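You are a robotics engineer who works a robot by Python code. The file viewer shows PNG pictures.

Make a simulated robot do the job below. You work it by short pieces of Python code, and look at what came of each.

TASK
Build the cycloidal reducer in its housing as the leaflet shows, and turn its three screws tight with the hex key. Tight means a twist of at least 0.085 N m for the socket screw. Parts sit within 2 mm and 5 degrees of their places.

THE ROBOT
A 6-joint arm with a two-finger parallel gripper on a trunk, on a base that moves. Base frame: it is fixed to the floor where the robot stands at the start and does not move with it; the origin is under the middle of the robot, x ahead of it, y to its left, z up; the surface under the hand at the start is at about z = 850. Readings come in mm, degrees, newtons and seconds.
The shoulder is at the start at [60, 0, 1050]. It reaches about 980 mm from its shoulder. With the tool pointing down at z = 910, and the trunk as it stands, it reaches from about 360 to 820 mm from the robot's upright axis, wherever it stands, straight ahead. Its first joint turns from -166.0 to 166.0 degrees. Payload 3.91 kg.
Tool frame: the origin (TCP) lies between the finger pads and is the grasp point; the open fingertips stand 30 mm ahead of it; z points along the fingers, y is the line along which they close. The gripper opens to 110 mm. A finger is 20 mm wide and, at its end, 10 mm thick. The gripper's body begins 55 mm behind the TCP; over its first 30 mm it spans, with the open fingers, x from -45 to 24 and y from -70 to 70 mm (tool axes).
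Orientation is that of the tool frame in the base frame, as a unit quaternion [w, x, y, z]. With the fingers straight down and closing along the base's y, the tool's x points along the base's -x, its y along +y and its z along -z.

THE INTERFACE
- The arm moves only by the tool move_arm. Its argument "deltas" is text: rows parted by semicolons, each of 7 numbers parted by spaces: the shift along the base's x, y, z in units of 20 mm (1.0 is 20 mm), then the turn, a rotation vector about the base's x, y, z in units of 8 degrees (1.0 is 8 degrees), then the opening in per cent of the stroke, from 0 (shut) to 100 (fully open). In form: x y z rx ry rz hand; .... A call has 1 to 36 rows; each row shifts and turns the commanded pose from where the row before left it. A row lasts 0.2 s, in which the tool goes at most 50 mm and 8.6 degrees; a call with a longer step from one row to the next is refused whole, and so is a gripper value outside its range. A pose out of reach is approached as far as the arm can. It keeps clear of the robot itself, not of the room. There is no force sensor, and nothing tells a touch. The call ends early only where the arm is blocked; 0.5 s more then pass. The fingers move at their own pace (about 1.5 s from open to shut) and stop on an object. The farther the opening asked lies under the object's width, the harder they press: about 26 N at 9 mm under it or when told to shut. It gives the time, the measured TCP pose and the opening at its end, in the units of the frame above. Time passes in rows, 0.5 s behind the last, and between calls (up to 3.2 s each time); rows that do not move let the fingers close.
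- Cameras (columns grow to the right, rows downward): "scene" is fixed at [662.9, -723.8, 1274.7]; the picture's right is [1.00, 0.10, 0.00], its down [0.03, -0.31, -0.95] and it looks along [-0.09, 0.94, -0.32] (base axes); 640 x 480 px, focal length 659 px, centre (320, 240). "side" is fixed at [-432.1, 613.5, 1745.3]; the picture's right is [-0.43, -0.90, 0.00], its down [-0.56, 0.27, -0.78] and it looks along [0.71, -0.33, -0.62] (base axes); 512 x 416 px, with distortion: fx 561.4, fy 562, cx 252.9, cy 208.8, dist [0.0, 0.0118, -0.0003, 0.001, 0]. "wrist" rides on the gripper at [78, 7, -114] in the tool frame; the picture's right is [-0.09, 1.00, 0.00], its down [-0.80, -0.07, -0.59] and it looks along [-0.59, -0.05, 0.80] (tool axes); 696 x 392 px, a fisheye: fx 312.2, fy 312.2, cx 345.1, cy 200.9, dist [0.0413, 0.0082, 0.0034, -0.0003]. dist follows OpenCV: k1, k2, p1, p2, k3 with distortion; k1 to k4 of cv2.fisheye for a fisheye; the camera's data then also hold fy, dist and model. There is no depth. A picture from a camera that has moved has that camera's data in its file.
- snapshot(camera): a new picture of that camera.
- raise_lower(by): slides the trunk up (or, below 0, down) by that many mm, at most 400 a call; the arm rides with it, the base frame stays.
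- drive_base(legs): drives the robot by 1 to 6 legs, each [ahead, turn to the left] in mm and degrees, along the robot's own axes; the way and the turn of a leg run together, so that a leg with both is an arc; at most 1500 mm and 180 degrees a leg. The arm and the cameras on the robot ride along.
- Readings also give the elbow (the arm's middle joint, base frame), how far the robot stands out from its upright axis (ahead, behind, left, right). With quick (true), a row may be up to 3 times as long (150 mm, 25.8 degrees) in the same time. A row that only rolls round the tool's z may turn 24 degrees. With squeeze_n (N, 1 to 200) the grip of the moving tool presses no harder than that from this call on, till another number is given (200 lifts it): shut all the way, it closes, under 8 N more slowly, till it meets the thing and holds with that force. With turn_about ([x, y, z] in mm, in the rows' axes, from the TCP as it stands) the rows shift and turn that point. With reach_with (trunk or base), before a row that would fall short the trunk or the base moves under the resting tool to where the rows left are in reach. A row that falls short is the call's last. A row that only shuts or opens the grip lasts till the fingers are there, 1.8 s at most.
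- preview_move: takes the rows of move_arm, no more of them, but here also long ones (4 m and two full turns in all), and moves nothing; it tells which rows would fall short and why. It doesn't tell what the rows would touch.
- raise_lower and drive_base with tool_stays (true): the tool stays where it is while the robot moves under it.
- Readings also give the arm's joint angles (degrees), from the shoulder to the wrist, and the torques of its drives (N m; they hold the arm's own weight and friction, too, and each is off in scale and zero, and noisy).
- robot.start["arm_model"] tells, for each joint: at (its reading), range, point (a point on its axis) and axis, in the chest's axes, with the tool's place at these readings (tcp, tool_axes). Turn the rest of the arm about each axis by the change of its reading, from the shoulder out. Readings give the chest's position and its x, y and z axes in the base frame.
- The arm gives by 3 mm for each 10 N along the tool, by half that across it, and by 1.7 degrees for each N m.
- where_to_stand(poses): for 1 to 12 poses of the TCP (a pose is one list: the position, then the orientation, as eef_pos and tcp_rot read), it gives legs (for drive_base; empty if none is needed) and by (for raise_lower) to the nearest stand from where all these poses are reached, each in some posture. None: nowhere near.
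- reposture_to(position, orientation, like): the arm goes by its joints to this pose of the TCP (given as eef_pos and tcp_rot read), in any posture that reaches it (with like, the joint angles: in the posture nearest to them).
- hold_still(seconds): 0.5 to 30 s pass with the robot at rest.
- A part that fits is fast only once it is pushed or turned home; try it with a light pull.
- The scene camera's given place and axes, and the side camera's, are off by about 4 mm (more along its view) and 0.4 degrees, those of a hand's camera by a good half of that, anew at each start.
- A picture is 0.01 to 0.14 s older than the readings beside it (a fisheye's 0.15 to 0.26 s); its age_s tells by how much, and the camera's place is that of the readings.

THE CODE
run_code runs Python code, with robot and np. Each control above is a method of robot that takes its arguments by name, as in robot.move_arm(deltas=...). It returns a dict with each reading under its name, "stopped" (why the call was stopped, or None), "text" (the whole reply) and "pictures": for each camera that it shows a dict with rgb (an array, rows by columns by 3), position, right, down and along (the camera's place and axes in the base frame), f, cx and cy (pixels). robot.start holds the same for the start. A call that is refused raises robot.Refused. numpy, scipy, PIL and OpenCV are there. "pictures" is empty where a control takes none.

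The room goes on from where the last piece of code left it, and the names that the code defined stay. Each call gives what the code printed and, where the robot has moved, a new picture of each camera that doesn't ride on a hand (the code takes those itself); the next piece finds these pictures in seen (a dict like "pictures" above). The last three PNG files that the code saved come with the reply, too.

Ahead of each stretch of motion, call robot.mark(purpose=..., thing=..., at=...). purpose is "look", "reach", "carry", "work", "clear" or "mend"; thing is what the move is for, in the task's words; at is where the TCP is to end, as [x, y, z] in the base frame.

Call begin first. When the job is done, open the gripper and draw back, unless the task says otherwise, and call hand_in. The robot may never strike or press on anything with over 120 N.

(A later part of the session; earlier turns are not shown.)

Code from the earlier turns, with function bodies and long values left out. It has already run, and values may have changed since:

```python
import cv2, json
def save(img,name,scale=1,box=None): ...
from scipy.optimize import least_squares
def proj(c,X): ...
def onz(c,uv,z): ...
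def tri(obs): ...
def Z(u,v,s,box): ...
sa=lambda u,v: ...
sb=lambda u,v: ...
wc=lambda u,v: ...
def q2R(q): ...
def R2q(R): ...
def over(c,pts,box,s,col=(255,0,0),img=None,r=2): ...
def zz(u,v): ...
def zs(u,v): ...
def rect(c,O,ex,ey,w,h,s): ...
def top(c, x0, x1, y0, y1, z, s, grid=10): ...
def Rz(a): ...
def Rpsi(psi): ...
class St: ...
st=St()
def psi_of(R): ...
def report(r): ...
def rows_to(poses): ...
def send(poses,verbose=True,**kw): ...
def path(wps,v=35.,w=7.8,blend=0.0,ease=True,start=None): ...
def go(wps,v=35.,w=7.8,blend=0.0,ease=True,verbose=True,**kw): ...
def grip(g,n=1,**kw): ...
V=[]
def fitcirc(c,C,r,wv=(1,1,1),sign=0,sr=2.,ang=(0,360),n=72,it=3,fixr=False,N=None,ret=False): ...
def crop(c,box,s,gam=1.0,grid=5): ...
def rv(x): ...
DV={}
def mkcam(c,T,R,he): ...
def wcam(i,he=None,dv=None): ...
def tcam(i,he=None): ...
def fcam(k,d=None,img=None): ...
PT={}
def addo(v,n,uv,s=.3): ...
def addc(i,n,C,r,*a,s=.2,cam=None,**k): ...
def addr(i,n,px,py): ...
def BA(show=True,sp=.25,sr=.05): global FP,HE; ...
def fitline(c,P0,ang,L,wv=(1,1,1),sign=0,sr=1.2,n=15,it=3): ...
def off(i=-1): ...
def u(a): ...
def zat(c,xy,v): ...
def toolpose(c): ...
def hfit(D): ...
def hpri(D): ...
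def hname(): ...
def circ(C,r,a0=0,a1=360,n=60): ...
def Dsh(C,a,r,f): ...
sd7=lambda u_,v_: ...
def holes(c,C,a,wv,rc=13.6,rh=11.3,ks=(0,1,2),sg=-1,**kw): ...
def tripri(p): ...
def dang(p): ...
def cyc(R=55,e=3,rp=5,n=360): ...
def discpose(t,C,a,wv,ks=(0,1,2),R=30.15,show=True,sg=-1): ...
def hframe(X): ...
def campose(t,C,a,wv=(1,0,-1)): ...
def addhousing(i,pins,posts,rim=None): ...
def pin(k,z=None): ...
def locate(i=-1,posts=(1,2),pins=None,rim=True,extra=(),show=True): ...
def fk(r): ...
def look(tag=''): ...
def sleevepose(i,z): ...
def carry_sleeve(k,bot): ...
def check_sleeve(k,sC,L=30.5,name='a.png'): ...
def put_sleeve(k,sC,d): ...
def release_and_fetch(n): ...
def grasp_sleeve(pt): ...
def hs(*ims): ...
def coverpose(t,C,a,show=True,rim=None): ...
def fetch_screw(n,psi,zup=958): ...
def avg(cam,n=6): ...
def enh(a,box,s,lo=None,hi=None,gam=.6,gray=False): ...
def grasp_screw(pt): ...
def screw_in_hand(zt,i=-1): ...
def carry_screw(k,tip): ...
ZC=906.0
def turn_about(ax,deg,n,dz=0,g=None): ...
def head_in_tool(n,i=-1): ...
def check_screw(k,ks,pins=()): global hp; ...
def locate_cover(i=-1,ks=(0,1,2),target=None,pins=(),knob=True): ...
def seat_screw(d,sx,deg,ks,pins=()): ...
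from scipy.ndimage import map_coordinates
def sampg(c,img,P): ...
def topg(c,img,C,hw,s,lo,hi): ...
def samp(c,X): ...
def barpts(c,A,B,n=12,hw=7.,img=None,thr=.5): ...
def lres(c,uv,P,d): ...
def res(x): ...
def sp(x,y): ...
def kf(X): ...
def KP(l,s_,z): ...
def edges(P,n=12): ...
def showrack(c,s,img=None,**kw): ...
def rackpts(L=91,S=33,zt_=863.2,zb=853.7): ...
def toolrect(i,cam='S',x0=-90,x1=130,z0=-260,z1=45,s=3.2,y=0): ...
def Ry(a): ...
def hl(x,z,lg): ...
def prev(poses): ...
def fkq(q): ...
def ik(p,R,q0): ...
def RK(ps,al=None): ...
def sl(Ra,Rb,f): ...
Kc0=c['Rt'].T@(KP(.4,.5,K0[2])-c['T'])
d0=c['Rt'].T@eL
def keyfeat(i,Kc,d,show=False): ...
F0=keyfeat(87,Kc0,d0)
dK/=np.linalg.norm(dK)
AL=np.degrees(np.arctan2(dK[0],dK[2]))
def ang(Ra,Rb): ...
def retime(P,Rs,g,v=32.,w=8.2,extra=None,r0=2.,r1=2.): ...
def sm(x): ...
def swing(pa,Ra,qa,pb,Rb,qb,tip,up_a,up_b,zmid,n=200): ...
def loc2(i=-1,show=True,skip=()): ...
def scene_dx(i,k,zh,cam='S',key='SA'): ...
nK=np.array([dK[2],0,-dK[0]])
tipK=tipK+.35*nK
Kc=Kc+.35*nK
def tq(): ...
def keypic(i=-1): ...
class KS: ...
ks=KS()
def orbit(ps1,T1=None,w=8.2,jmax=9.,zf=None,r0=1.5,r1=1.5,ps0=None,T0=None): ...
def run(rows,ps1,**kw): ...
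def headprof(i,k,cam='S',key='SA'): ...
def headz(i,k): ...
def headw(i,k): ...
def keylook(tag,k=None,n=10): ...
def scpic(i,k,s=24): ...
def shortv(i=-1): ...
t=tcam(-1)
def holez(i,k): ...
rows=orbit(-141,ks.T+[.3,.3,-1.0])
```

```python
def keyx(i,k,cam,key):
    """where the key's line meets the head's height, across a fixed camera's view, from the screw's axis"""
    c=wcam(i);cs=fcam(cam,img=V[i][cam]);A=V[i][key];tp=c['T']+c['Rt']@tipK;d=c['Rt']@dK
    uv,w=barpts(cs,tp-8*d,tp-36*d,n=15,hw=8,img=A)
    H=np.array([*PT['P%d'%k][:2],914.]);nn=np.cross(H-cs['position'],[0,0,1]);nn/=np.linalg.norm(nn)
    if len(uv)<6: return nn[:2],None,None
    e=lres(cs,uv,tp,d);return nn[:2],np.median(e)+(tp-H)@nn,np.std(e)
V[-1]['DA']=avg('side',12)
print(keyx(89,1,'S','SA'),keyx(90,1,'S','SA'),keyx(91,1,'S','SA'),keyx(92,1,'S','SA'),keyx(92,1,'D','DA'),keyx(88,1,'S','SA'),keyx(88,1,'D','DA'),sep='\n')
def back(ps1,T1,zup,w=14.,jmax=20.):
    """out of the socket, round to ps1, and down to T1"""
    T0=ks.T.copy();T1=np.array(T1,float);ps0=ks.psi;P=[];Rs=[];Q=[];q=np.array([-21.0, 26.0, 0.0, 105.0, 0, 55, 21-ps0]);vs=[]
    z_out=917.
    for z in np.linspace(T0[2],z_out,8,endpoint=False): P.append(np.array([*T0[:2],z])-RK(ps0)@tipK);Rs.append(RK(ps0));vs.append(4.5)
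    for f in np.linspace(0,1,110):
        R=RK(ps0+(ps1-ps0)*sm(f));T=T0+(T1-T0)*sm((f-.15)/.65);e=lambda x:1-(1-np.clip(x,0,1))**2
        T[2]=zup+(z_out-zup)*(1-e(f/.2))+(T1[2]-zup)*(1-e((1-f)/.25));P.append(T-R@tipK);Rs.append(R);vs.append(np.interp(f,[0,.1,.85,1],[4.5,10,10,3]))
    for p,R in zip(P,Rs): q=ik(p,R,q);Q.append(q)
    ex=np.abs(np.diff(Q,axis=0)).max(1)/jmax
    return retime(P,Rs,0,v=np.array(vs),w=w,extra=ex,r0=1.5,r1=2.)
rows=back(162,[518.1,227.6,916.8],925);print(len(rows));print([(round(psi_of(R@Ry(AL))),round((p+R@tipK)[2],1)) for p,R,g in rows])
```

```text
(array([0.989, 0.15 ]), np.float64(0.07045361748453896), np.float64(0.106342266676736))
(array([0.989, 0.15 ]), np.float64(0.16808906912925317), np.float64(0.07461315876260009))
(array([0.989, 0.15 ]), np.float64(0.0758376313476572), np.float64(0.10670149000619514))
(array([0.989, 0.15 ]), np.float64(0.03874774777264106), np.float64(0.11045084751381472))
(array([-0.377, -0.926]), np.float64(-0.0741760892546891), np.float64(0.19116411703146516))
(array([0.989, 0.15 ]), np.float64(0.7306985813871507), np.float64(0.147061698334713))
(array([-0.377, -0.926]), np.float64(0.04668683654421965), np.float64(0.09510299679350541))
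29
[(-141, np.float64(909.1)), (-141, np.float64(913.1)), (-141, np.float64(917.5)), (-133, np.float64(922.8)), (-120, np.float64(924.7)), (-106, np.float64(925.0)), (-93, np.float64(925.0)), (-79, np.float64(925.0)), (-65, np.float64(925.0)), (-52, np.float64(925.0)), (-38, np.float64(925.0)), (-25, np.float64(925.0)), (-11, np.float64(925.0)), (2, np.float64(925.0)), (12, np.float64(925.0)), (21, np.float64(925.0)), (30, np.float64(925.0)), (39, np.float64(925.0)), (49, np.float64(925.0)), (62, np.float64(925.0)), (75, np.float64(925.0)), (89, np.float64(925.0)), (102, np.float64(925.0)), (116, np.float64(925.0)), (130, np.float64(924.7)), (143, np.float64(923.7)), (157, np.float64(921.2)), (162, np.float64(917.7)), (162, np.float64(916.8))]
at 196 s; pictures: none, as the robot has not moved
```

```python
REF={'S':.09,'D':-.07,'W':np.array([.35,.39])}
def tip_err(k,i=-1):
    """tip minus socket, level, from the three cameras"""
    if 'DA' not in V[i]: V[i]['DA']=avg('side',12)
    c=wcam(i);tp=c['T']+c['Rt']@tipK;A=[];b=[];txt=''
    for cam,key,sg in(('S','SA',.2),('D','DA',.3)):
        nn,e,s_=keyx(i,k,cam,key)
        if e is not None and s_<.5: A.append(nn/sg);b.append((e-REF[cam])/sg);txt+='%s %.2f '%(cam,e-REF[cam])
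    w_=(tp-PT['P%d'%k])[:2]-REF['W'];y=c['Rt'][:2,1];x=np.array([y[1],-y[0]])
    A+=[y/.25,x/.45];b+=[w_@y/.25,w_@x/.45]
    e=np.linalg.lstsq(np.array(A),np.array(b),rcond=None)[0];print(txt,'W',np.round(w_,2),'-> tip error',np.round(e,2));return e
run(rows,162,quick=True)
c=keylook('over P1 again',1);e=tip_err(1);print(shortv());save(hs(keypic(92),keypic(),scpic(92,1),scpic(-1,1)),'a.png')
```

```text
t 201.6 pos [529.5, 224.8, 997.2] cmd [528.548 224.205 997.342] err [ 0.952  0.595 -0.142] rot err [-0.144  0.037 -0.049] psi 161.9 w 5.2 stopped None
   j [-20.1, 33.8, 0.0, 90.2, 14.4, 75.1, -147.9] tq [-0.05, -18.86, 0.77, -7.11, 0.48, 0.27, 0.07] chest [1.3, 1.0, 1048.9]
view 93 over P1 again T [528.829 224.902 997.618] T-cmd [0.282 0.697 0.276] rot-cmd [-0.09   0.131 -0.02 ] age 0.203
tip [518.23 229.04 916.95] tip-cmd [0.13 1.44 0.15] dv [ 0.04  0.86 -0.15] tip-axis [0.26 1.11] | y -0.06 bump [ 0.31 -0.27] w 5.2 head [907.72 915.51]
S 0.18 D -0.77  W [-0.09  0.72] -> tip error [0.04 0.74]
[209.9 220.7 419.8]
at 202 s; pictures: scene, side, a.png
```

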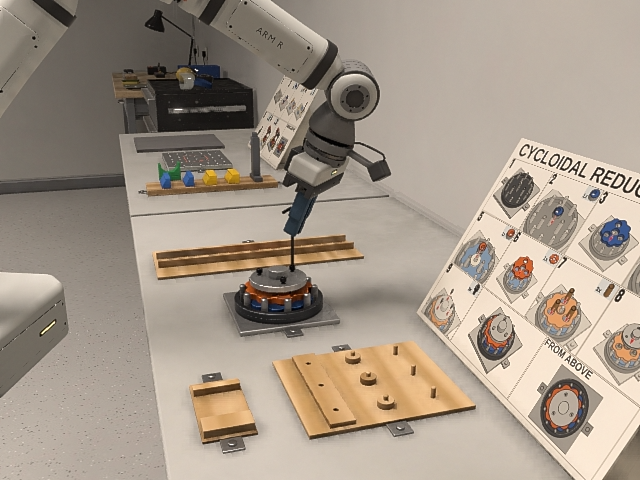

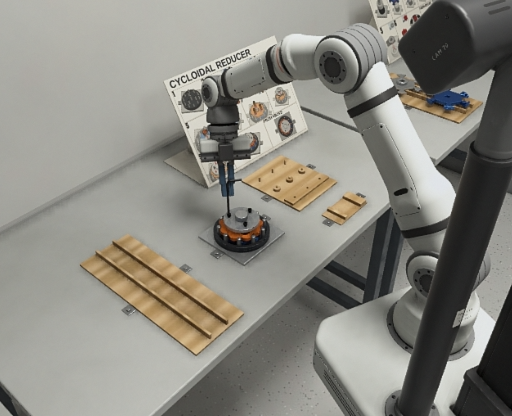

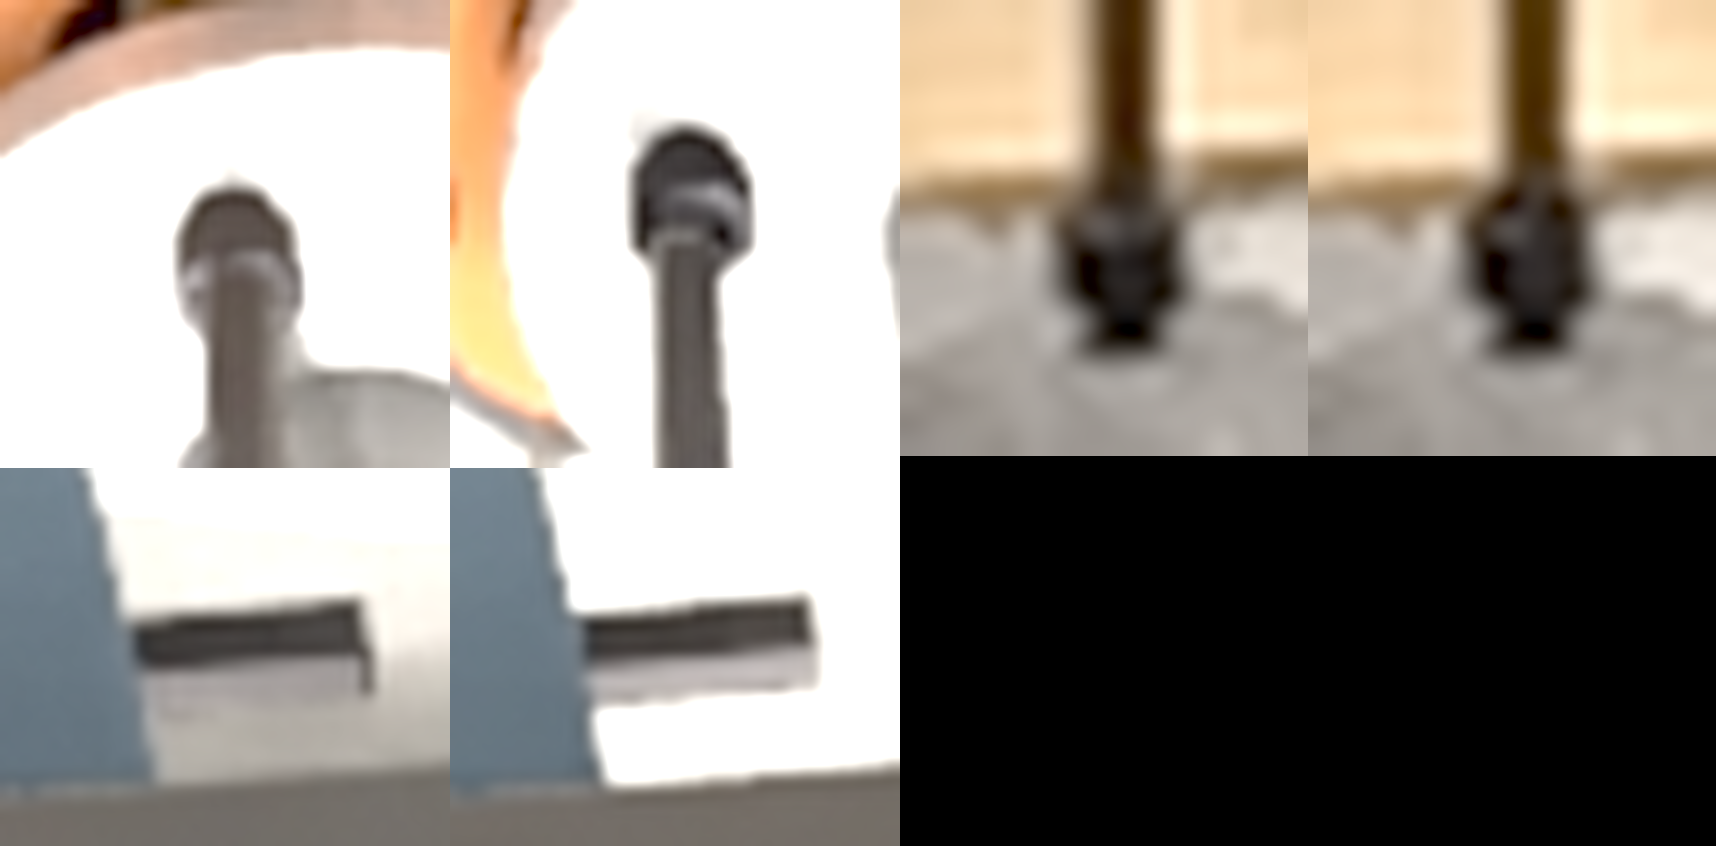

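```python
def sideview(i,k,s=22,lo=10,hi=230,hw=8,z0=900,z1=922):
    """upright plane through the screw's axis, facing the wrist camera"""
    c=wcam(i);H=np.array([*PT['P%d'%k][:2],0]);v=H-c['position'];nn=np.cross(v,[0,0,1]);nn/=np.linalg.norm(nn)
    ds=np.arange(-hw,hw,1/s);zs=np.arange(z1,z0,-1/s);g=sampg(c,V[i]['avg'],H+ds[None,:,None]*nn+zs[:,None,None]*np.array([0,0,1.]))
    im=np.repeat((np.clip((g-lo)/(hi-lo),0,1)**.6*255).astype(np.uint8)[...,None],3,2)
    for z in range(z0+2,z1,2): cv2.line(im,(0,int((z1-z)*s)),(10,int((z1-z)*s)),(255,0,0),1);cv2.putText(im,str(z),(12,int((z1-z)*s)+4),0,.4,(255,0,0),1)
    el=np.degrees(np.arctan2(c['position'][2]-911,np.hypot(*v[:2])));cv2.putText(im,'v%d P%d el%.0f'%(i,k,el),(90,16),0,.55,(0,0,255),1);return im
save(np.vstack([hs(*[sideview(i,k,16,z0=896,z1=924) for i,k in row]) for row in ([(88,1),(89,1),(90,1),(91,1),(92,1),(93,1)],[(88,0),(90,0),(91,0),(93,0),(91,2),(92,2)])]),'a.png')
```

```text
at 202 s; pictures: a.png
```

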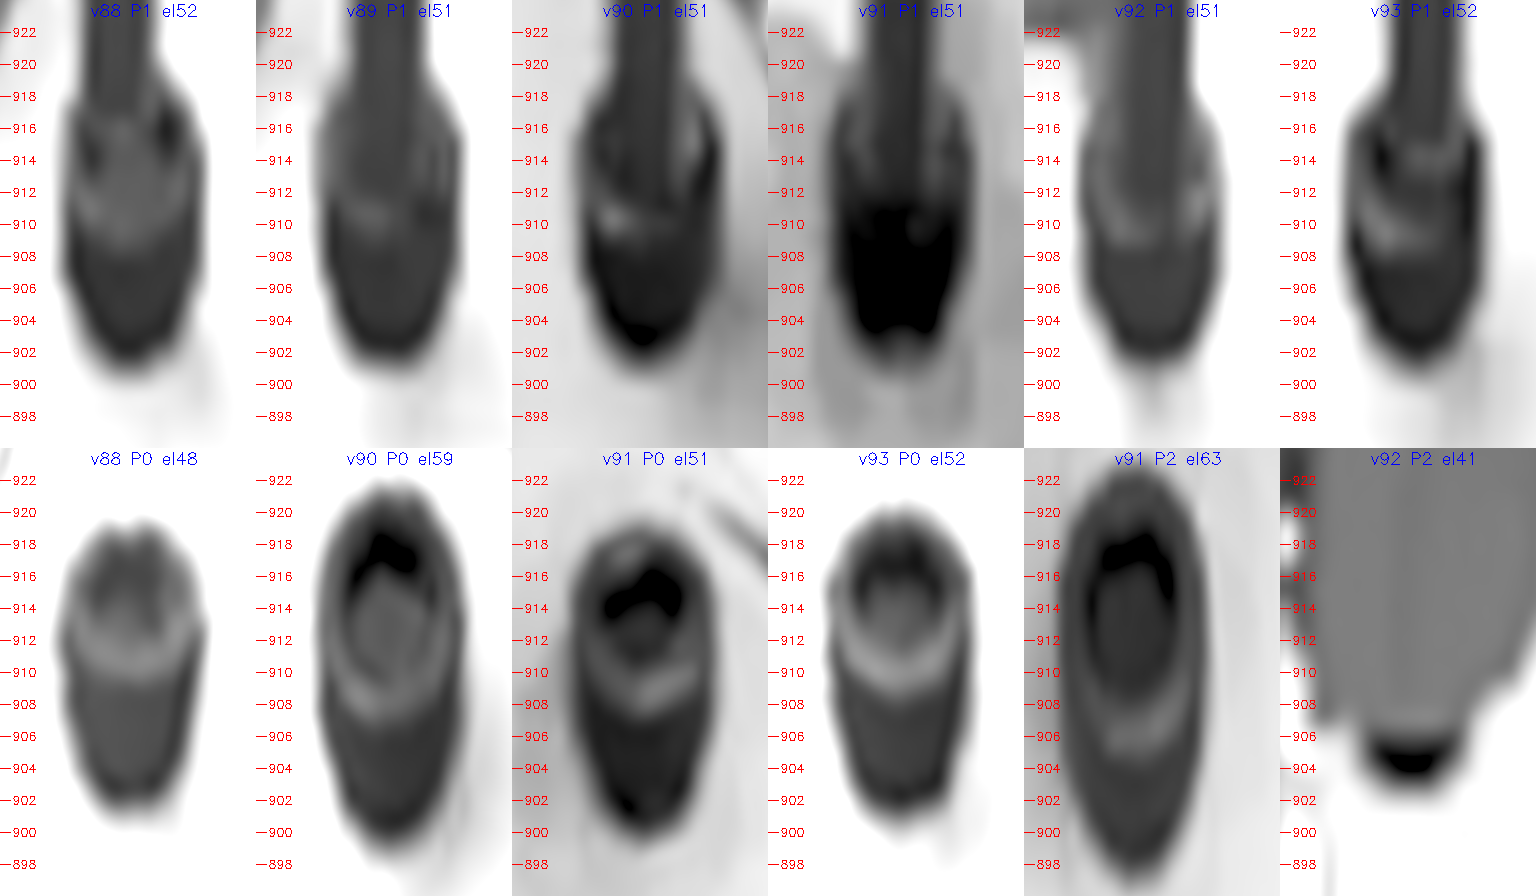

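```python
def insert_turn(e,zc,ps1,gain=.85):
    """down into the socket, and on into the turn"""
    T0=ks.T.copy();T1=np.array([*(T0[:2]-gain*e),zc]);ps0=ks.psi;R=RK(ps0);P=[];Rs=[];vs=[]
    for f in np.linspace(0,1,20,endpoint=False):
        T=T0+(T1-T0)*min(1,f*3.5);T[2]=T0[2]+(zc+1-T0[2])*f;P.append(T-R@tipK);Rs.append(R);vs.append(2.2)
    for f in np.linspace(0,1,30):
        R=RK(ps0+(ps1-ps0)*f**1.5);T=T1+[0,0,max(0,1-4*f)];P.append(T-R@tipK);Rs.append(R);vs.append(1.)
    return retime(P,Rs,0,v=np.array(vs),w=8.2,r0=1.5,r1=1.5)
rows=insert_turn(e,908.2,99);print(len(rows));run(rows,99)
c=keylook('P1 stroke 2 begun',1);print(shortv());tipz=(c['T']+c['Rt']@tipK)[2]
if tipz<911.2 and abs(shortv()[0]-210.5)<2.5:
    rows=orbit(-141,[518.2,227.4,907.6],w=8.45,jmax=10.5);print(len(rows));run(rows,-141)
    c=keylook('P1 turned 630',1);print(shortv())
save(hs(keypic(-2),keypic(),scpic(93,1),scpic(-1,1)),'a.png')
```

```text
18
t 205.5 pos [519.7, 215.4, 991.2] cmd [519.781 216.121 988.742] err [-0.081 -0.721  2.458] rot err [ 0.512 -0.306 -0.382] psi 98.8 w 5.2 stopped None
   j [-16.0, 23.3, 0.0, 109.4, 31.7, 48.4, -104.3] tq [-0.02, -11.52, 0.61, -4.2, -0.27, 0.13, 0.13] chest [0.7, 0.8, 1049.0]
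view 94 P1 stroke 2 begun T [519.233 216.232 991.121] T-cmd [-0.548  0.111  2.379] rot-cmd [ 0.398 -0.229 -0.293] age 0.207
tip [518.45 226.99 910.46] tip-cmd [0.38 0.02 2.26] dv [ 0.53 -0.65 -0.19] tip-axis [ 0.47 -0.94] | y -0.12 bump [ 0.37 -0.19] w 5.2 head [907.4  914.38]
[209.85 220.75 419.95]
35
t 213.0 pos [526.6, 234.2, 991.1] cmd [526.737 234.313 988.142] err [-0.137 -0.113  2.958] rot err [ 0.006 -0.251 -0.141] psi -141.2 w 5.2 stopped None
   j [-28.3, 36.6, 0.0, 86.2, -4.3, 79.7, 171.1] tq [-0.18, -16.98, 0.85, -5.69, 0.34, 0.4, 0.01] chest [1.1, 1.0, 1049.0]
view 95 P1 turned 630 T [525.964 234.645 991.031] T-cmd [-0.773  0.331  2.889] rot-cmd [-0.014 -0.173 -0.132] age 0.198
tip [518.26 228.38 910.36] tip-cmd [0.06 0.98 2.76] dv [ 0.61  0.68 -0.11] tip-axis [0.29 0.45] | y -0.16 bump [0.05 0.18] w 5.2 head [905.85 913.52]
[210.  221.2 419.8]
at 213 s; pictures: scene, side, a.png
```

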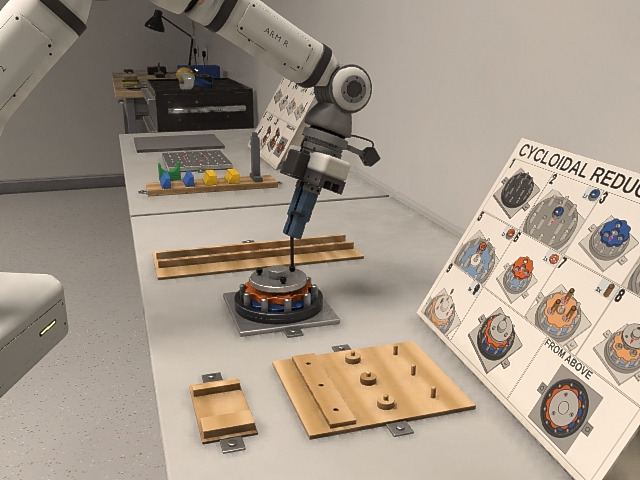

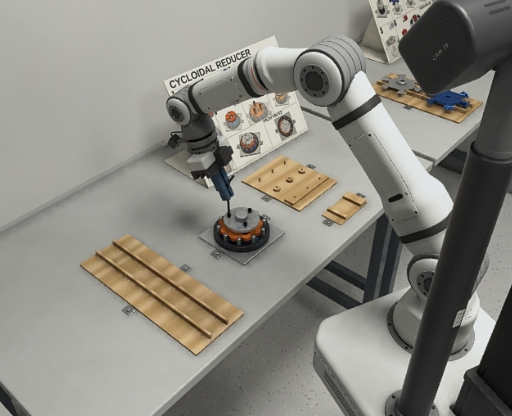

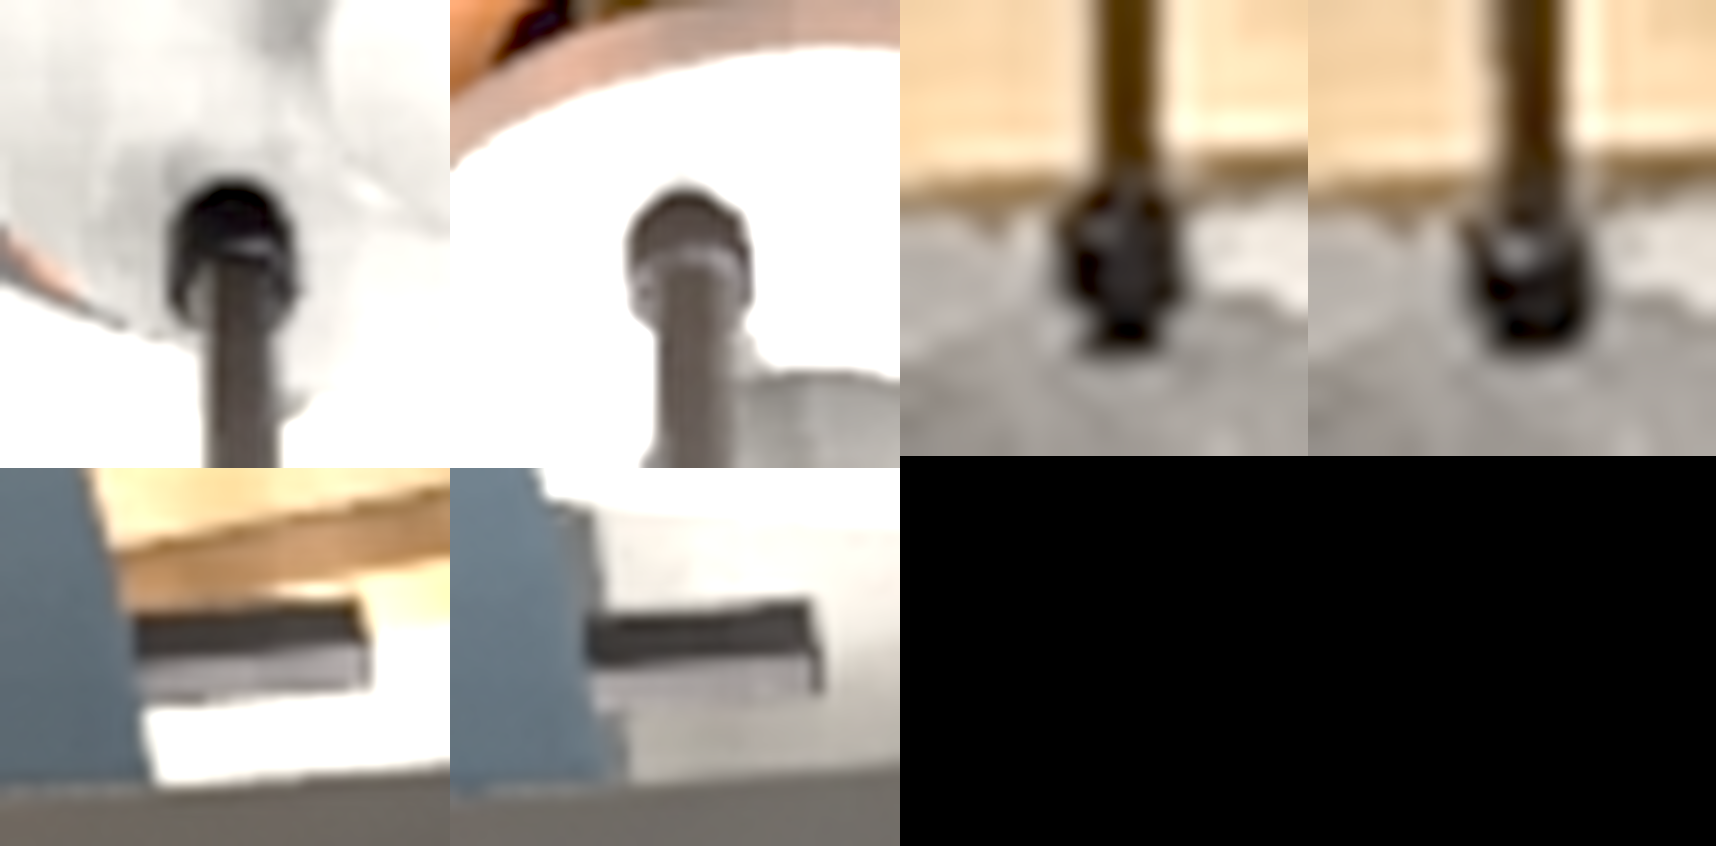

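```python
r1=hs(*[sideview(i,k,20,z0=896,z1=924) for i,k in [(92,1),(95,1),(94,1),(95,0),(94,0),(94,2)]])
def scside(i,k,s=20,hw=8,z0=896,z1=924):
    cs=fcam('S',img=V[i]['S']);H=np.array([*PT['P%d'%k][:2],0]);nn=np.cross(H-cs['position'],[0,0,1]);nn/=np.linalg.norm(nn)
    ds=np.arange(-hw,hw,1/s);zs=np.arange(z1,z0,-1/s);g=sampg(cs,V[i]['SA'],H+ds[None,:,None]*nn+zs[:,None,None]*np.array([0,0,1.]))
    im=np.repeat((np.clip(g/190,0,1)**.7*255).astype(np.uint8)[...,None],3,2)
    for z in range(z0+2,z1,2): cv2.line(im,(0,int((z1-z)*s)),(10,int((z1-z)*s)),(255,0,0),1);cv2.putText(im,str(z),(12,int((z1-z)*s)+4),0,.4,(255,0,0),1)
    cv2.putText(im,'v%d P%d'%(i,k),(90,16),0,.55,(0,0,255),1);return im
r2=hs(*[scside(i,k) for i,k in [(88,1),(90,1),(92,1),(94,1),(95,1),(95,0)]])
save(np.vstack([r1,r2]),'a.png')
# darkness centroid of the head's flanks in the scene picture
for i in range(88,96):
    cs=fcam('S',img=V[i]['S']);uv=proj(cs,[*PT['P1'][:2],911])[0].astype(int);A=V[i]['SA'].mean(2)
    print(i,np.round(A[uv[1]+1:uv[1]+7,uv[0]-4:uv[0]+6].sum(1)/A[uv[1]+8:uv[1]+11,uv[0]-4:uv[0]+6].mean(),2))
```

```text
88 [ 6.59  7.02  7.47  7.14  9.9  10.36]
89 [ 6.59  6.99  7.56  7.11  9.86 10.36]
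90 [ 6.82  6.15  7.33  7.01  9.45 10.05]
91 [6.92 5.54 6.85 6.54 8.67 9.98]
92 [ 6.07  5.61  7.11  7.16  9.73 10.25]
93 [6.51 5.61 7.03 7.01 9.35 9.96]
94 [ 7.36  5.74  6.8   7.27  9.26 10.22]
95 [ 6.26  5.2   5.75  7.22  9.8  10.22]
at 213 s; pictures: a.png
```

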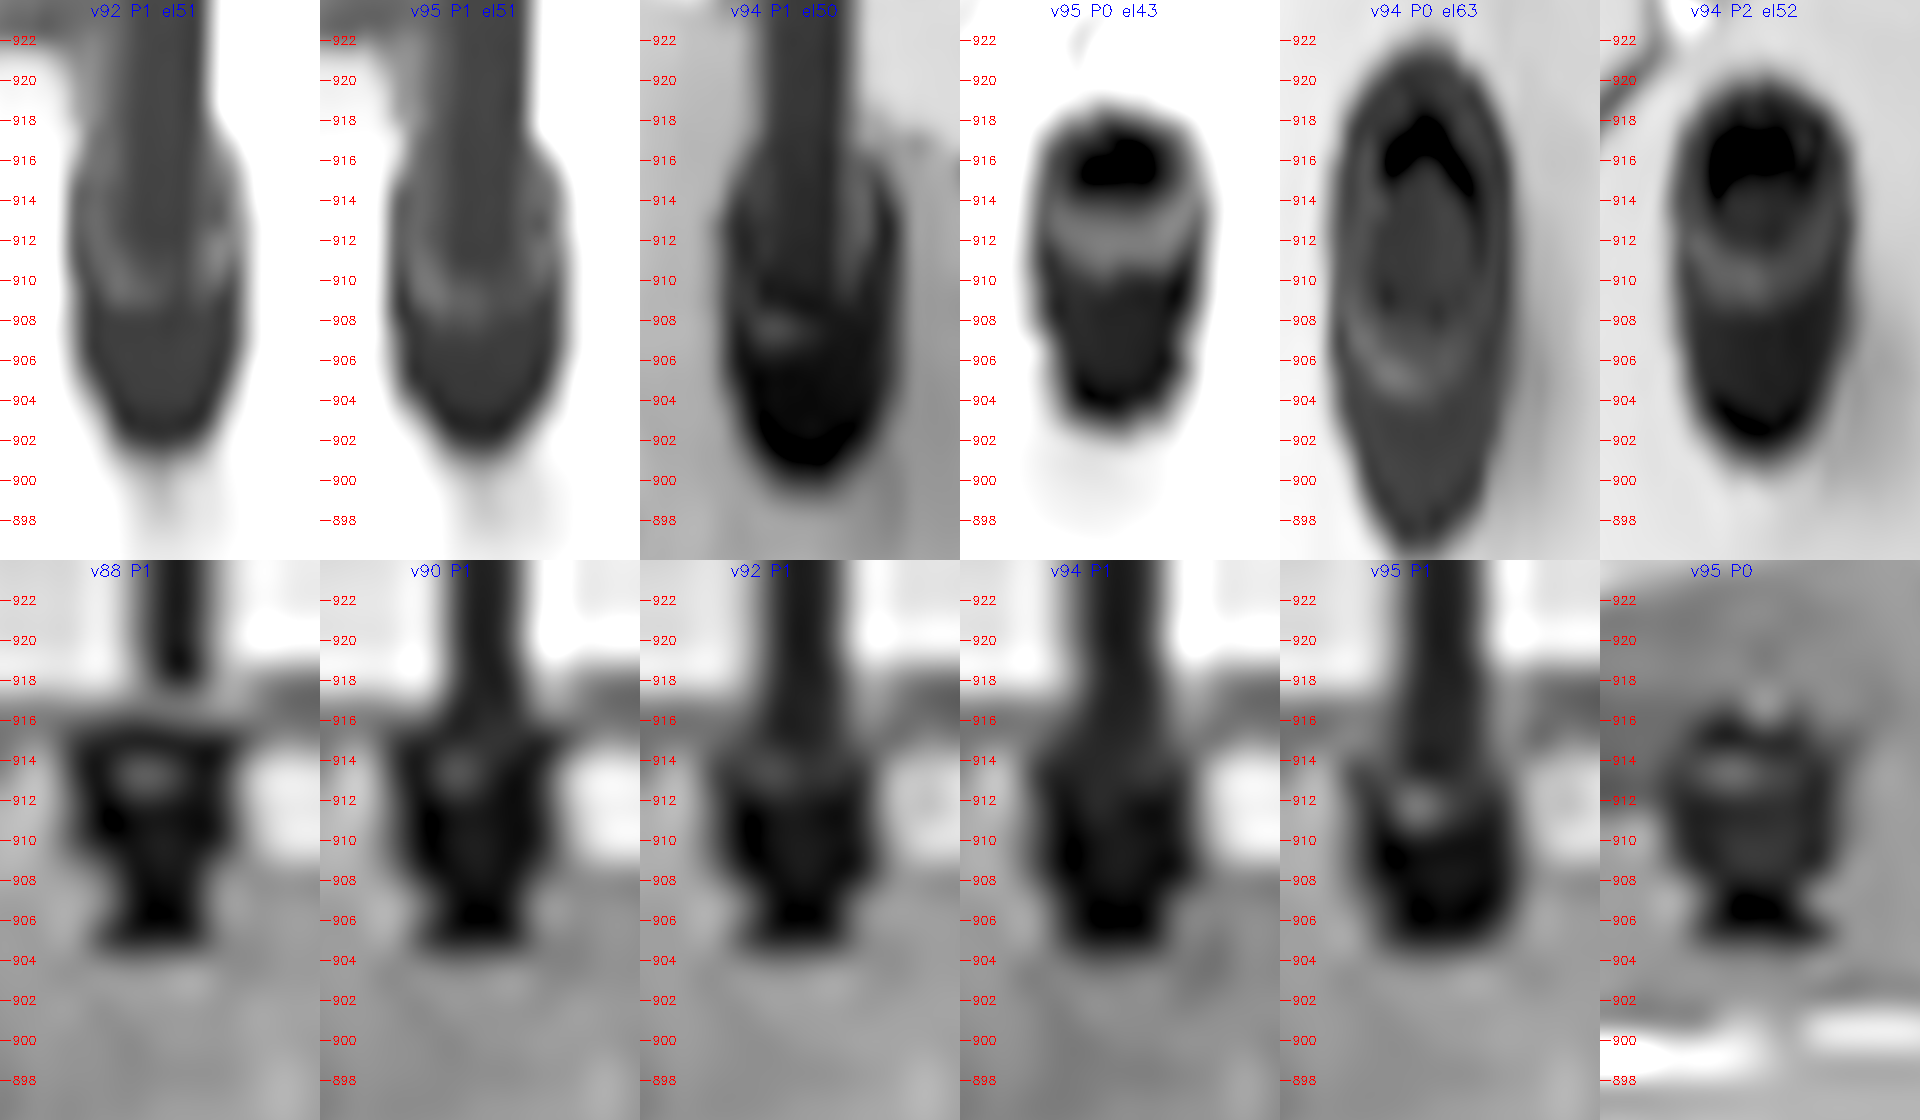

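```python
def contour(i,k,key=False):
    """outline of a screw, in mm across the view (a) and up the view (b), from the point of its axis at z=910"""
    c=wcam(i);A=V[i]['avg'];H=np.array([*PT['P%d'%k][:2],910.]);v=H-c['position'];D=np.linalg.norm(v);v/=D;ea=np.cross(v,[0,0,1]);ea/=np.linalg.norm(ea);eb=np.cross(ea,v);el=np.arcsin(-v[2])
    out=[];rs=np.arange(2,11,.05)
    for th in np.radians(np.arange(0,360,7.5)):
        if key and abs(np.degrees(th)-90)<42: continue
        g=sampg(c,A,H+rs[:,None]*(np.cos(th)*ea+np.sin(th)*eb));d=np.gradient(g);j=np.argmax(d[:150]);
        if j<20: continue
        lo=g[max(j-22,0):j].min();hi=g[j:j+25].max()
        if hi<135 or lo>110 or hi-lo<70: continue
        m=j-15+np.argmax(g[j-15:]>(lo+hi)/2);out.append((rs[m]*np.cos(th),rs[m]*np.sin(th)))
    return np.array(out),el,D
def outline(el,D,rh,zb,zt,rhole,ch=.4):
    th=np.radians(np.arange(0,360,3.));o=[]
    for r,z in[(rh-ch,zt),(rh,zt-ch),(rh,zb+.1),(rh,zb)]:
        x=r*np.cos(th);y=r*np.sin(th);dep=y*np.cos(el)-(z-910)*np.sin(el);o.append(np.c_[x,y*np.sin(el)+(z-910)*np.cos(el)]*(D/(D+dep))[:,None])
    o2=[]
    for r,z in[(rhole,ZC),(2.5,zb)]:
        x=r*np.cos(th);y=r*np.sin(th);dep=y*np.cos(el)-(z-910)*np.sin(el);o2.append(np.c_[x,y*np.sin(el)+(z-910)*np.cos(el)]*(D/(D+dep))[:,None])
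    return np.vstack(o),np.vstack(o2)
ND=np.c_[np.cos(np.radians(np.arange(0,360,4.))),np.sin(np.radians(np.arange(0,360,4.)))]
def sdist(Q,S): return (Q@ND.T-(S@ND.T).max(0)).max(1)
def sres(Q,el,D,rh,zb,zt,rhole,da,db): a,b=outline(el,D,rh,zb,zt,rhole);q=Q-[da,db];return np.minimum(sdist(q,a),sdist(q,b))
data=[]
for i in range(88,96):
    for k in(0,2):
        Q,el,D=contour(i,k)
        if len(Q)>=42: data.append((i,k,Q,el,D))
print([(i,k,len(Q),round(np.degrees(el))) for i,k,Q,el,D in data])
def res(x):
    o=[sres(Q,el,D,x[0],x[2+k//2]-x[1],x[2+k//2],x[4],x[5+2*n],x[6+2*n]) for n,(i,k,Q,el,D) in enumerate(data)]
    return np.concatenate(o+[x[5:]*.2])
s=least_squares(res,[4.6,5.5,914.4,914.4,3.4]+[0,0]*len(data),loss='soft_l1',f_scale=.15);print('rh,hh,zt0,zt2,rhole',s.x[:5],'rms',np.std(s.fun));print(np.round(s.x[5:],2))
SH=s.x[:5].copy()
ims=[]
for n,(i,k,Q,el,D) in enumerate(data[:7]):
    im=np.full((500,280,3),255,np.uint8);a,b=outline(el,D,s.x[0],s.x[2+k//2]-s.x[1],s.x[2+k//2],s.x[4])
    for P_,col,r in((np.vstack([a,b]),(0,0,255),1),(Q-s.x[5+2*n:7+2*n],(255,0,0),3)):
        for x,y in P_: cv2.circle(im,(int(140+x*25),int(250-y*25)),r,col,-1)
    ims.append(im)
save(hs(*ims),'a.png')
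```

```text
[(88, 0, 48, 48), (89, 0, 47, 47), (90, 0, 48, 59), (90, 2, 46, 47), (91, 2, 43, 63), (92, 0, 48, 43), (93, 0, 48, 53), (93, 2, 48, 44), (95, 0, 48, 43)]
rh,hh,zt0,zt2,rhole [  4.632   5.661 915.175 915.464   3.841] rms 0.24060147568271062
[ 0.16 -0.29  0.13 -0.31  0.41 -0.21  0.61 -0.06 -1.12 -0.3  -0.07 -0.1   0.28 -0.18  0.37 -0.1  -0.11 -0.06]
at 213 s; pictures: a.png
```

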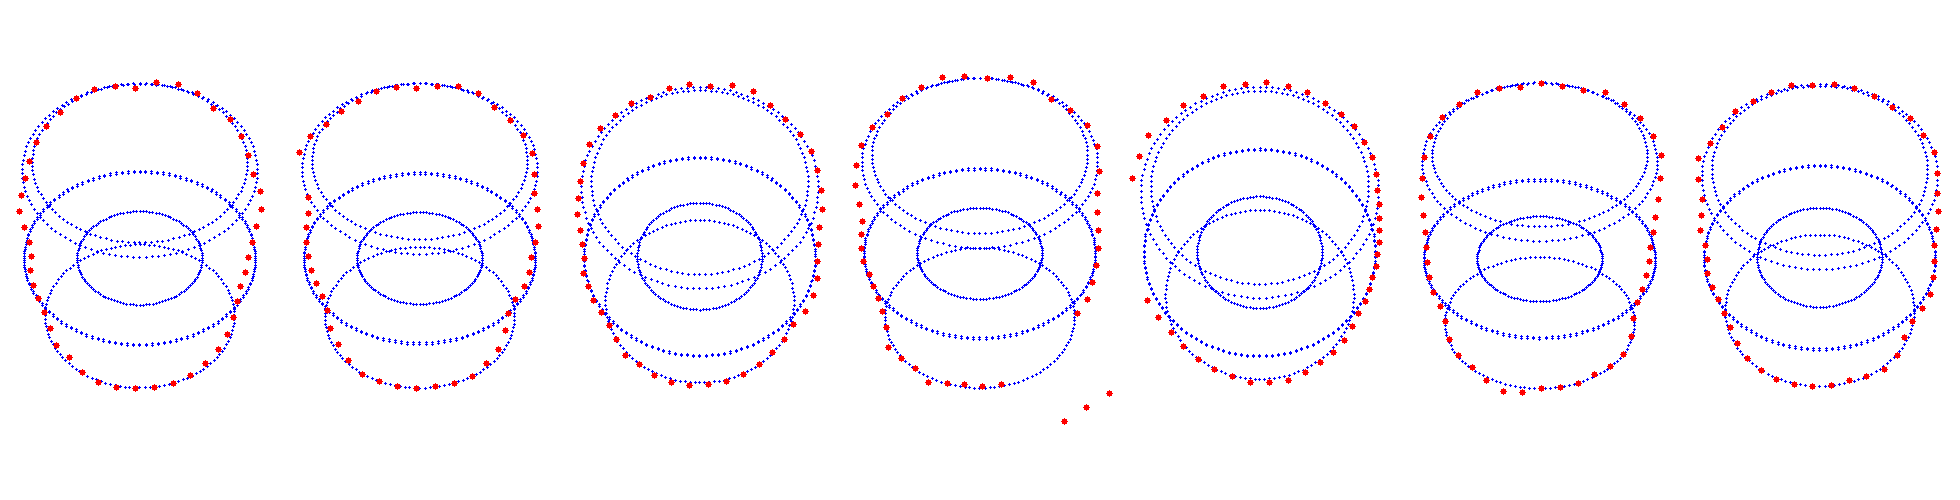

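```python
def headfit(i,k,key=True):
    Q,el,D=contour(i,k,key)
    s=least_squares(lambda x:np.r_[sres(Q,el,D,SH[0]+x[3],x[0]-SH[1],x[0],SH[4]+x[3],x[1],x[2]),x[1:3]*.1,x[3]*.5],[914.5,0,0,0],loss='cauchy',f_scale=.2)
    return np.round(s.x,2),len(Q)
for i,tn in zip(range(88,96),(0,0,60,180,330,330,390,630)): print(i,tn,headfit(i,1),headfit(i,0,False),headfit(i,0,True))
```

```text
88 0 (array([914.6 ,   0.22,  -0.16,  -0.01]), 37) (array([915.42,   0.15,  -0.41,  -0.16]), 48) (array([915.14,   0.15,  -0.43,  -0.17]), 37)
89 0 (array([914.97,   0.29,  -0.07,   0.05]), 37) (array([915.4 ,   0.15,  -0.41,  -0.17]), 47) (array([915.56,   0.14,  -0.39,  -0.15]), 36)
90 60 (array([915.  ,   0.59,  -0.06,   0.11]), 27) (array([915.1 ,   0.42,  -0.18,   0.1 ]), 48) (array([914.92,   0.43,  -0.18,   0.09]), 37)
91 180 (array([918.28,   0.27,   0.  ,   0.01]), 1) (array([915.52,   0.16,  -0.8 ,   0.06]), 41) (array([915.5 ,   0.18,  -0.81,   0.06]), 30)
92 330 (array([914.24,  -0.13,  -0.18,   0.01]), 37) (array([915.35,  -0.08,  -0.18,  -0.05]), 48) (array([915.33,  -0.08,  -0.18,  -0.06]), 37)
93 330 (array([914.29,   0.42,  -0.04,   0.01]), 36) (array([915.19,   0.29,  -0.18,  -0.01]), 48) (array([915.17,   0.29,  -0.18,  -0.01]), 37)
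94 390 (array([912.61,   1.72,  -0.1 ,   1.29]), 6) (array([915.03,  -0.88,  -0.66,   0.17]), 40) (array([915.06,  -0.88,  -0.65,   0.17]), 29)
95 630 (array([913.37,  -0.15,  -0.07,   0.04]), 37) (array([915.27,  -0.11,  -0.1 ,  -0.04]), 48) (array([915.23,  -0.11,  -0.11,  -0.05]), 37)
at 213 s; pictures: none, as the robot has not moved
```

```python
def insert_turn(e,zc,ps1,Tend,gain=.85):
    """down into the socket, and on into the turn"""
    T0=ks.T.copy();T1=np.array([*(T0[:2]-gain*e),zc]);T2=np.array([*Tend,zc]);ps0=ks.psi;R=RK(ps0);P=[];Rs=[];vs=[]
    for f in np.linspace(0,1,20,endpoint=False):
        T=T0+(T1-T0)*min(1,f*3.5);T[2]=T0[2]+(zc+1-T0[2])*f;P.append(T-R@tipK);Rs.append(R);vs.append(2.4)
    for f in np.linspace(0,1,30):
        R=RK(ps0+(ps1-ps0)*f**1.5);T=T1+(T2-T1)*f+[0,0,max(0,1-4*f)];P.append(T-R@tipK);Rs.append(R);vs.append(1.)
    return retime(P,Rs,0,v=np.array(vs),w=8.4,r0=1.5,r1=1.5)
def tipz(i=-1): c=wcam(i);return (c['T']+c['Rt']@tipK)[2]
def shorttop(i=-1):
    A=V[i]['avg'];col=A[198:222,408:417].mean(1);vs=np.arange(0,23,.05);g=np.stack([map_coordinates(col[:,k],[vs],order=3,mode='nearest') for k in range(3)],1).mean(1)
    d=-np.gradient(g);sc=np.array([d[j]*(g[j+20:j+70].mean()<95) for j in range(40,380)]);return round(198+vs[40+np.argmax(sc)],2)
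print([shorttop(i) for i in range(88,96)])
run(back(162,[518.1,227.0,916.2],924),162,quick=True)
c=keylook('over P1 again',1);e=tip_err(1);print(shorttop(),headfit(-1,1))
if np.linalg.norm(e)<1.5:
    run(insert_turn(e,907.7,99,(518.1,227.45)),99)
    c=keylook('P1 stroke 3 begun',1);print(shorttop())
    if tipz()<910.8 and abs(shorttop()-210)<2:
        run(orbit(-141,[518.2,227.4,907.0],w=8.45,jmax=10.5),-141)
        c=keylook('P1 turned 930',1);print(shorttop(),headfit(-1,1))
save(hs(keypic(-3),keypic(-2),keypic(),scpic(-1,1)),'a.png')
```

```text
[np.float64(211.4), np.float64(211.45), np.float64(211.45), np.float64(211.35), np.float64(210.4), np.float64(209.9), np.float64(209.85), np.float64(209.95)]
t 218.8 pos [529.1, 224.1, 995.8] cmd [528.548 223.605 996.742] err [ 0.552  0.495 -0.942] rot err [-0.191  0.181 -0.395] psi 161.5 w 5.2 stopped None
   j [-20.1, 33.7, 0.0, 90.5, 14.4, 74.9, -147.6] tq [0.32, -19.17, 0.87, -7.56, 0.45, 0.26, 0.06] chest [1.3, 1.0, 1048.9]
view 96 over P1 again T [528.023 224.41  996.211] T-cmd [-0.525  0.804 -0.531] rot-cmd [-0.19   0.171 -0.254] age 0.221
tip [517.23 228.42 916.7 ] tip-cmd [-0.87  1.42  0.5 ] dv [-0.09  0.88  1.01] tip-axis [-0.75  0.49] | y -0.08 bump [ 0.46 -0.77] w 5.2 head [905.98 913.84]
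S -0.41 D 0.33  W [-1.1  0.1] -> tip error [-0.54 -0.05]
209.85 (array([913.16,   0.32,  -0.03,   0.02]), 37)
t 222.8 pos [518.3, 217.1, 990.8] cmd [519.818 216.6   988.242] err [-1.518  0.5    2.558] rot err [ 0.259 -0.12  -0.171] psi 98.9 w 5.2 stopped None
   j [-16.1, 23.5, 0.0, 109.2, 31.4, 48.5, -104.0] tq [0.5, -12.82, 0.86, -6.0, 0.14, -0.25, -0.01] chest [0.8, 0.8, 1049.0]
view 97 P1 stroke 3 begun T [518.91  216.916 990.43 ] T-cmd [-0.908  0.316  2.188] rot-cmd [ 0.213 -0.13  -0.164] age 0.208
tip [518.6  227.49 909.67] tip-cmd [0.5  0.04 1.97] dv [ 1.16 -0.57 -0.25] tip-axis [ 0.63 -0.44] | y -0.04 bump [ 0.44 -0.71] w 5.2 head [905.84 913.41]
201.55
at 223 s; pictures: scene, side, a.png
```

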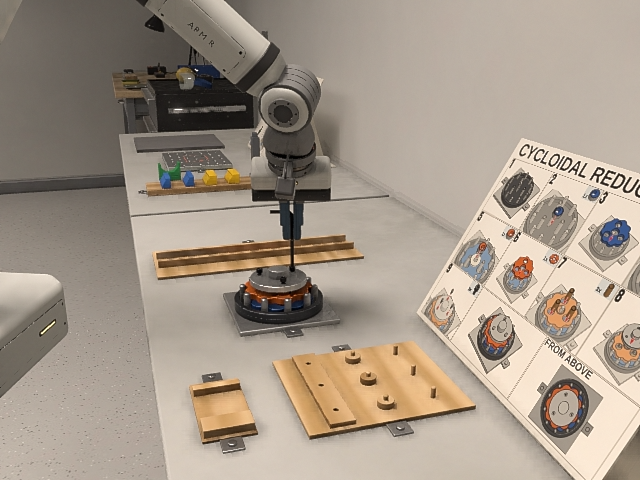

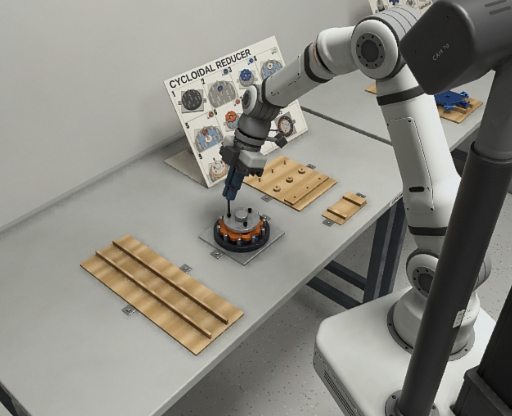

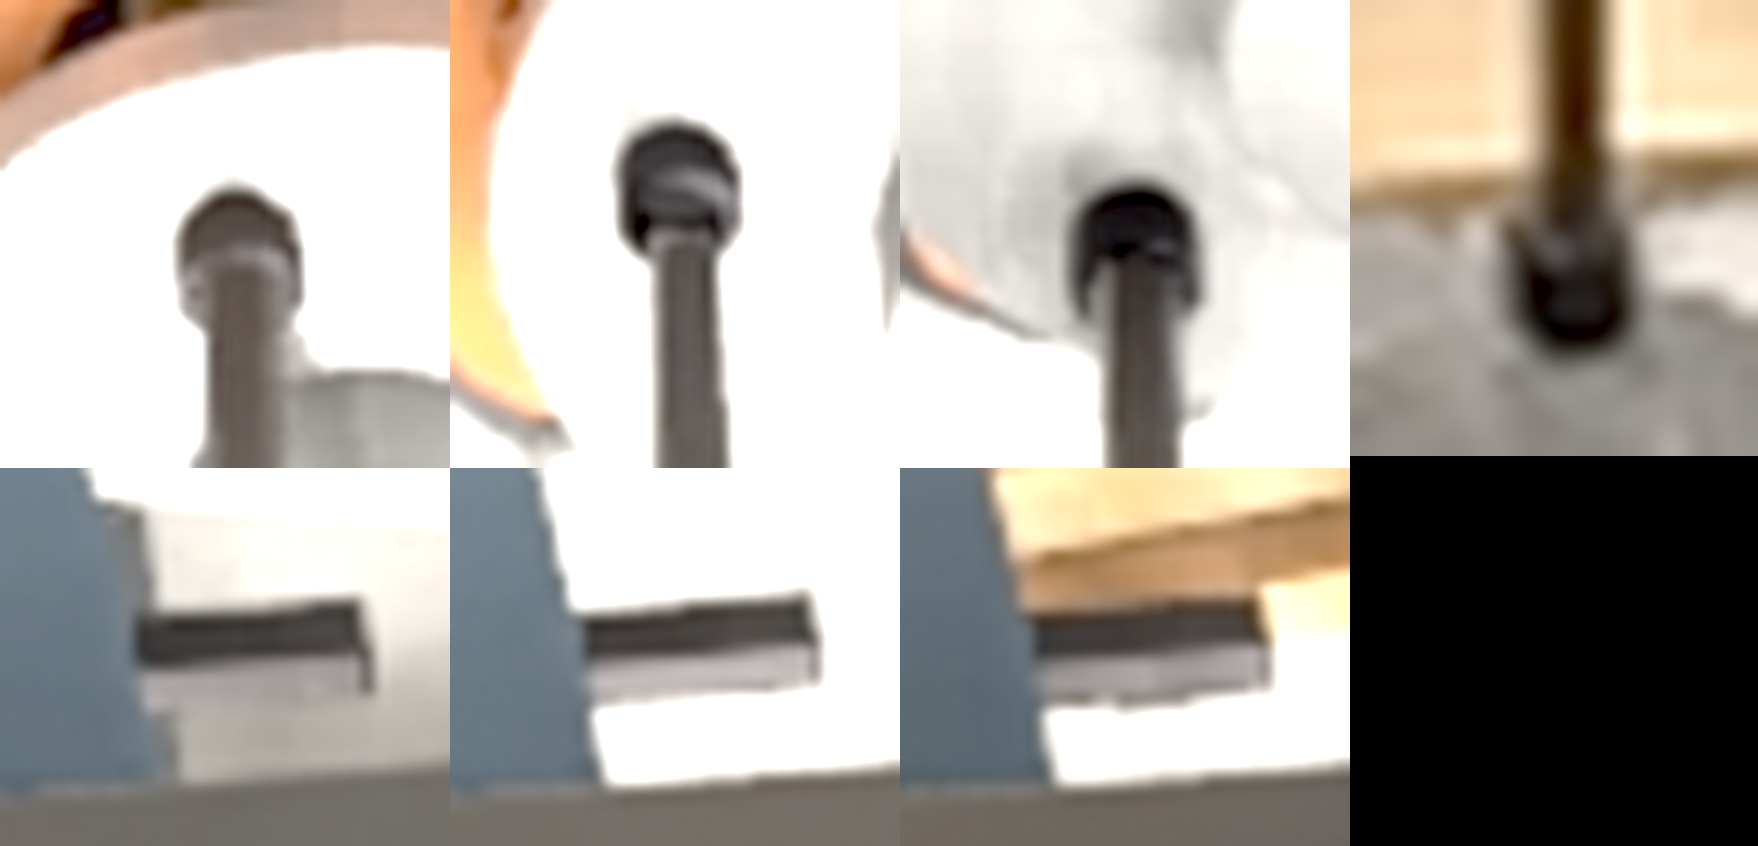

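```python
def shorttop(i=-1):
    A=V[i]['avg'];col=A[194:222,408:417].mean(1);vs=np.arange(0,27,.05);g=np.stack([map_coordinates(col[:,k],[vs],order=3,mode='nearest') for k in range(3)],1).max(1)
    d=-np.gradient(g);sc=np.array([d[j]*(g[j+25:j+80].max()<80) for j in range(40,450)]);return round(194+vs[40+np.argmax(sc)],2)
print([shorttop(i) for i in range(88,98)])
run(orbit(-141,[518.2,227.4,907.0],w=8.45,jmax=10.5),-141)
c=keylook('P1 turned 930',1);print(shorttop(),headfit(-1,1))
save(hs(keypic(95),keypic(),scpic(-1,1)),'a.png')
```

```text
[np.float64(211.4), np.float64(211.45), np.float64(211.45), np.float64(211.35), np.float64(210.4), np.float64(209.9), np.float64(209.9), np.float64(209.95), np.float64(209.85), np.float64(209.85)]
t 230.0 pos [526.9, 234.5, 989.6] cmd [526.737 234.313 987.542] err [0.163 0.187 2.058] rot err [-0.064 -0.252  0.13 ] psi -141.0 w 5.2 stopped None
   j [-28.3, 36.7, 0.0, 86.3, -4.3, 79.6, 170.9] tq [-0.38, -17.08, 0.74, -6.07, 0.38, 0.3, -0.1] chest [1.2, 0.8, 1049.0]
view 98 P1 turned 930 T [525.961 234.556 989.638] T-cmd [-0.777  0.243  2.095] rot-cmd [-0.041 -0.127  0.076] age 0.216
tip [516.95 227.17 909.41] tip-cmd [-1.25 -0.23  2.41] dv [-0.62 -0.4   0.33] tip-axis [-1.02 -0.76] | y 0.08 bump [ 0.29 -0.49] w 5.2 head [905.6  912.62]
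209.9 (array([912.86,  -0.35,   0.94,  -0.03]), 37)
at 230 s; pictures: scene, side, a.png
```

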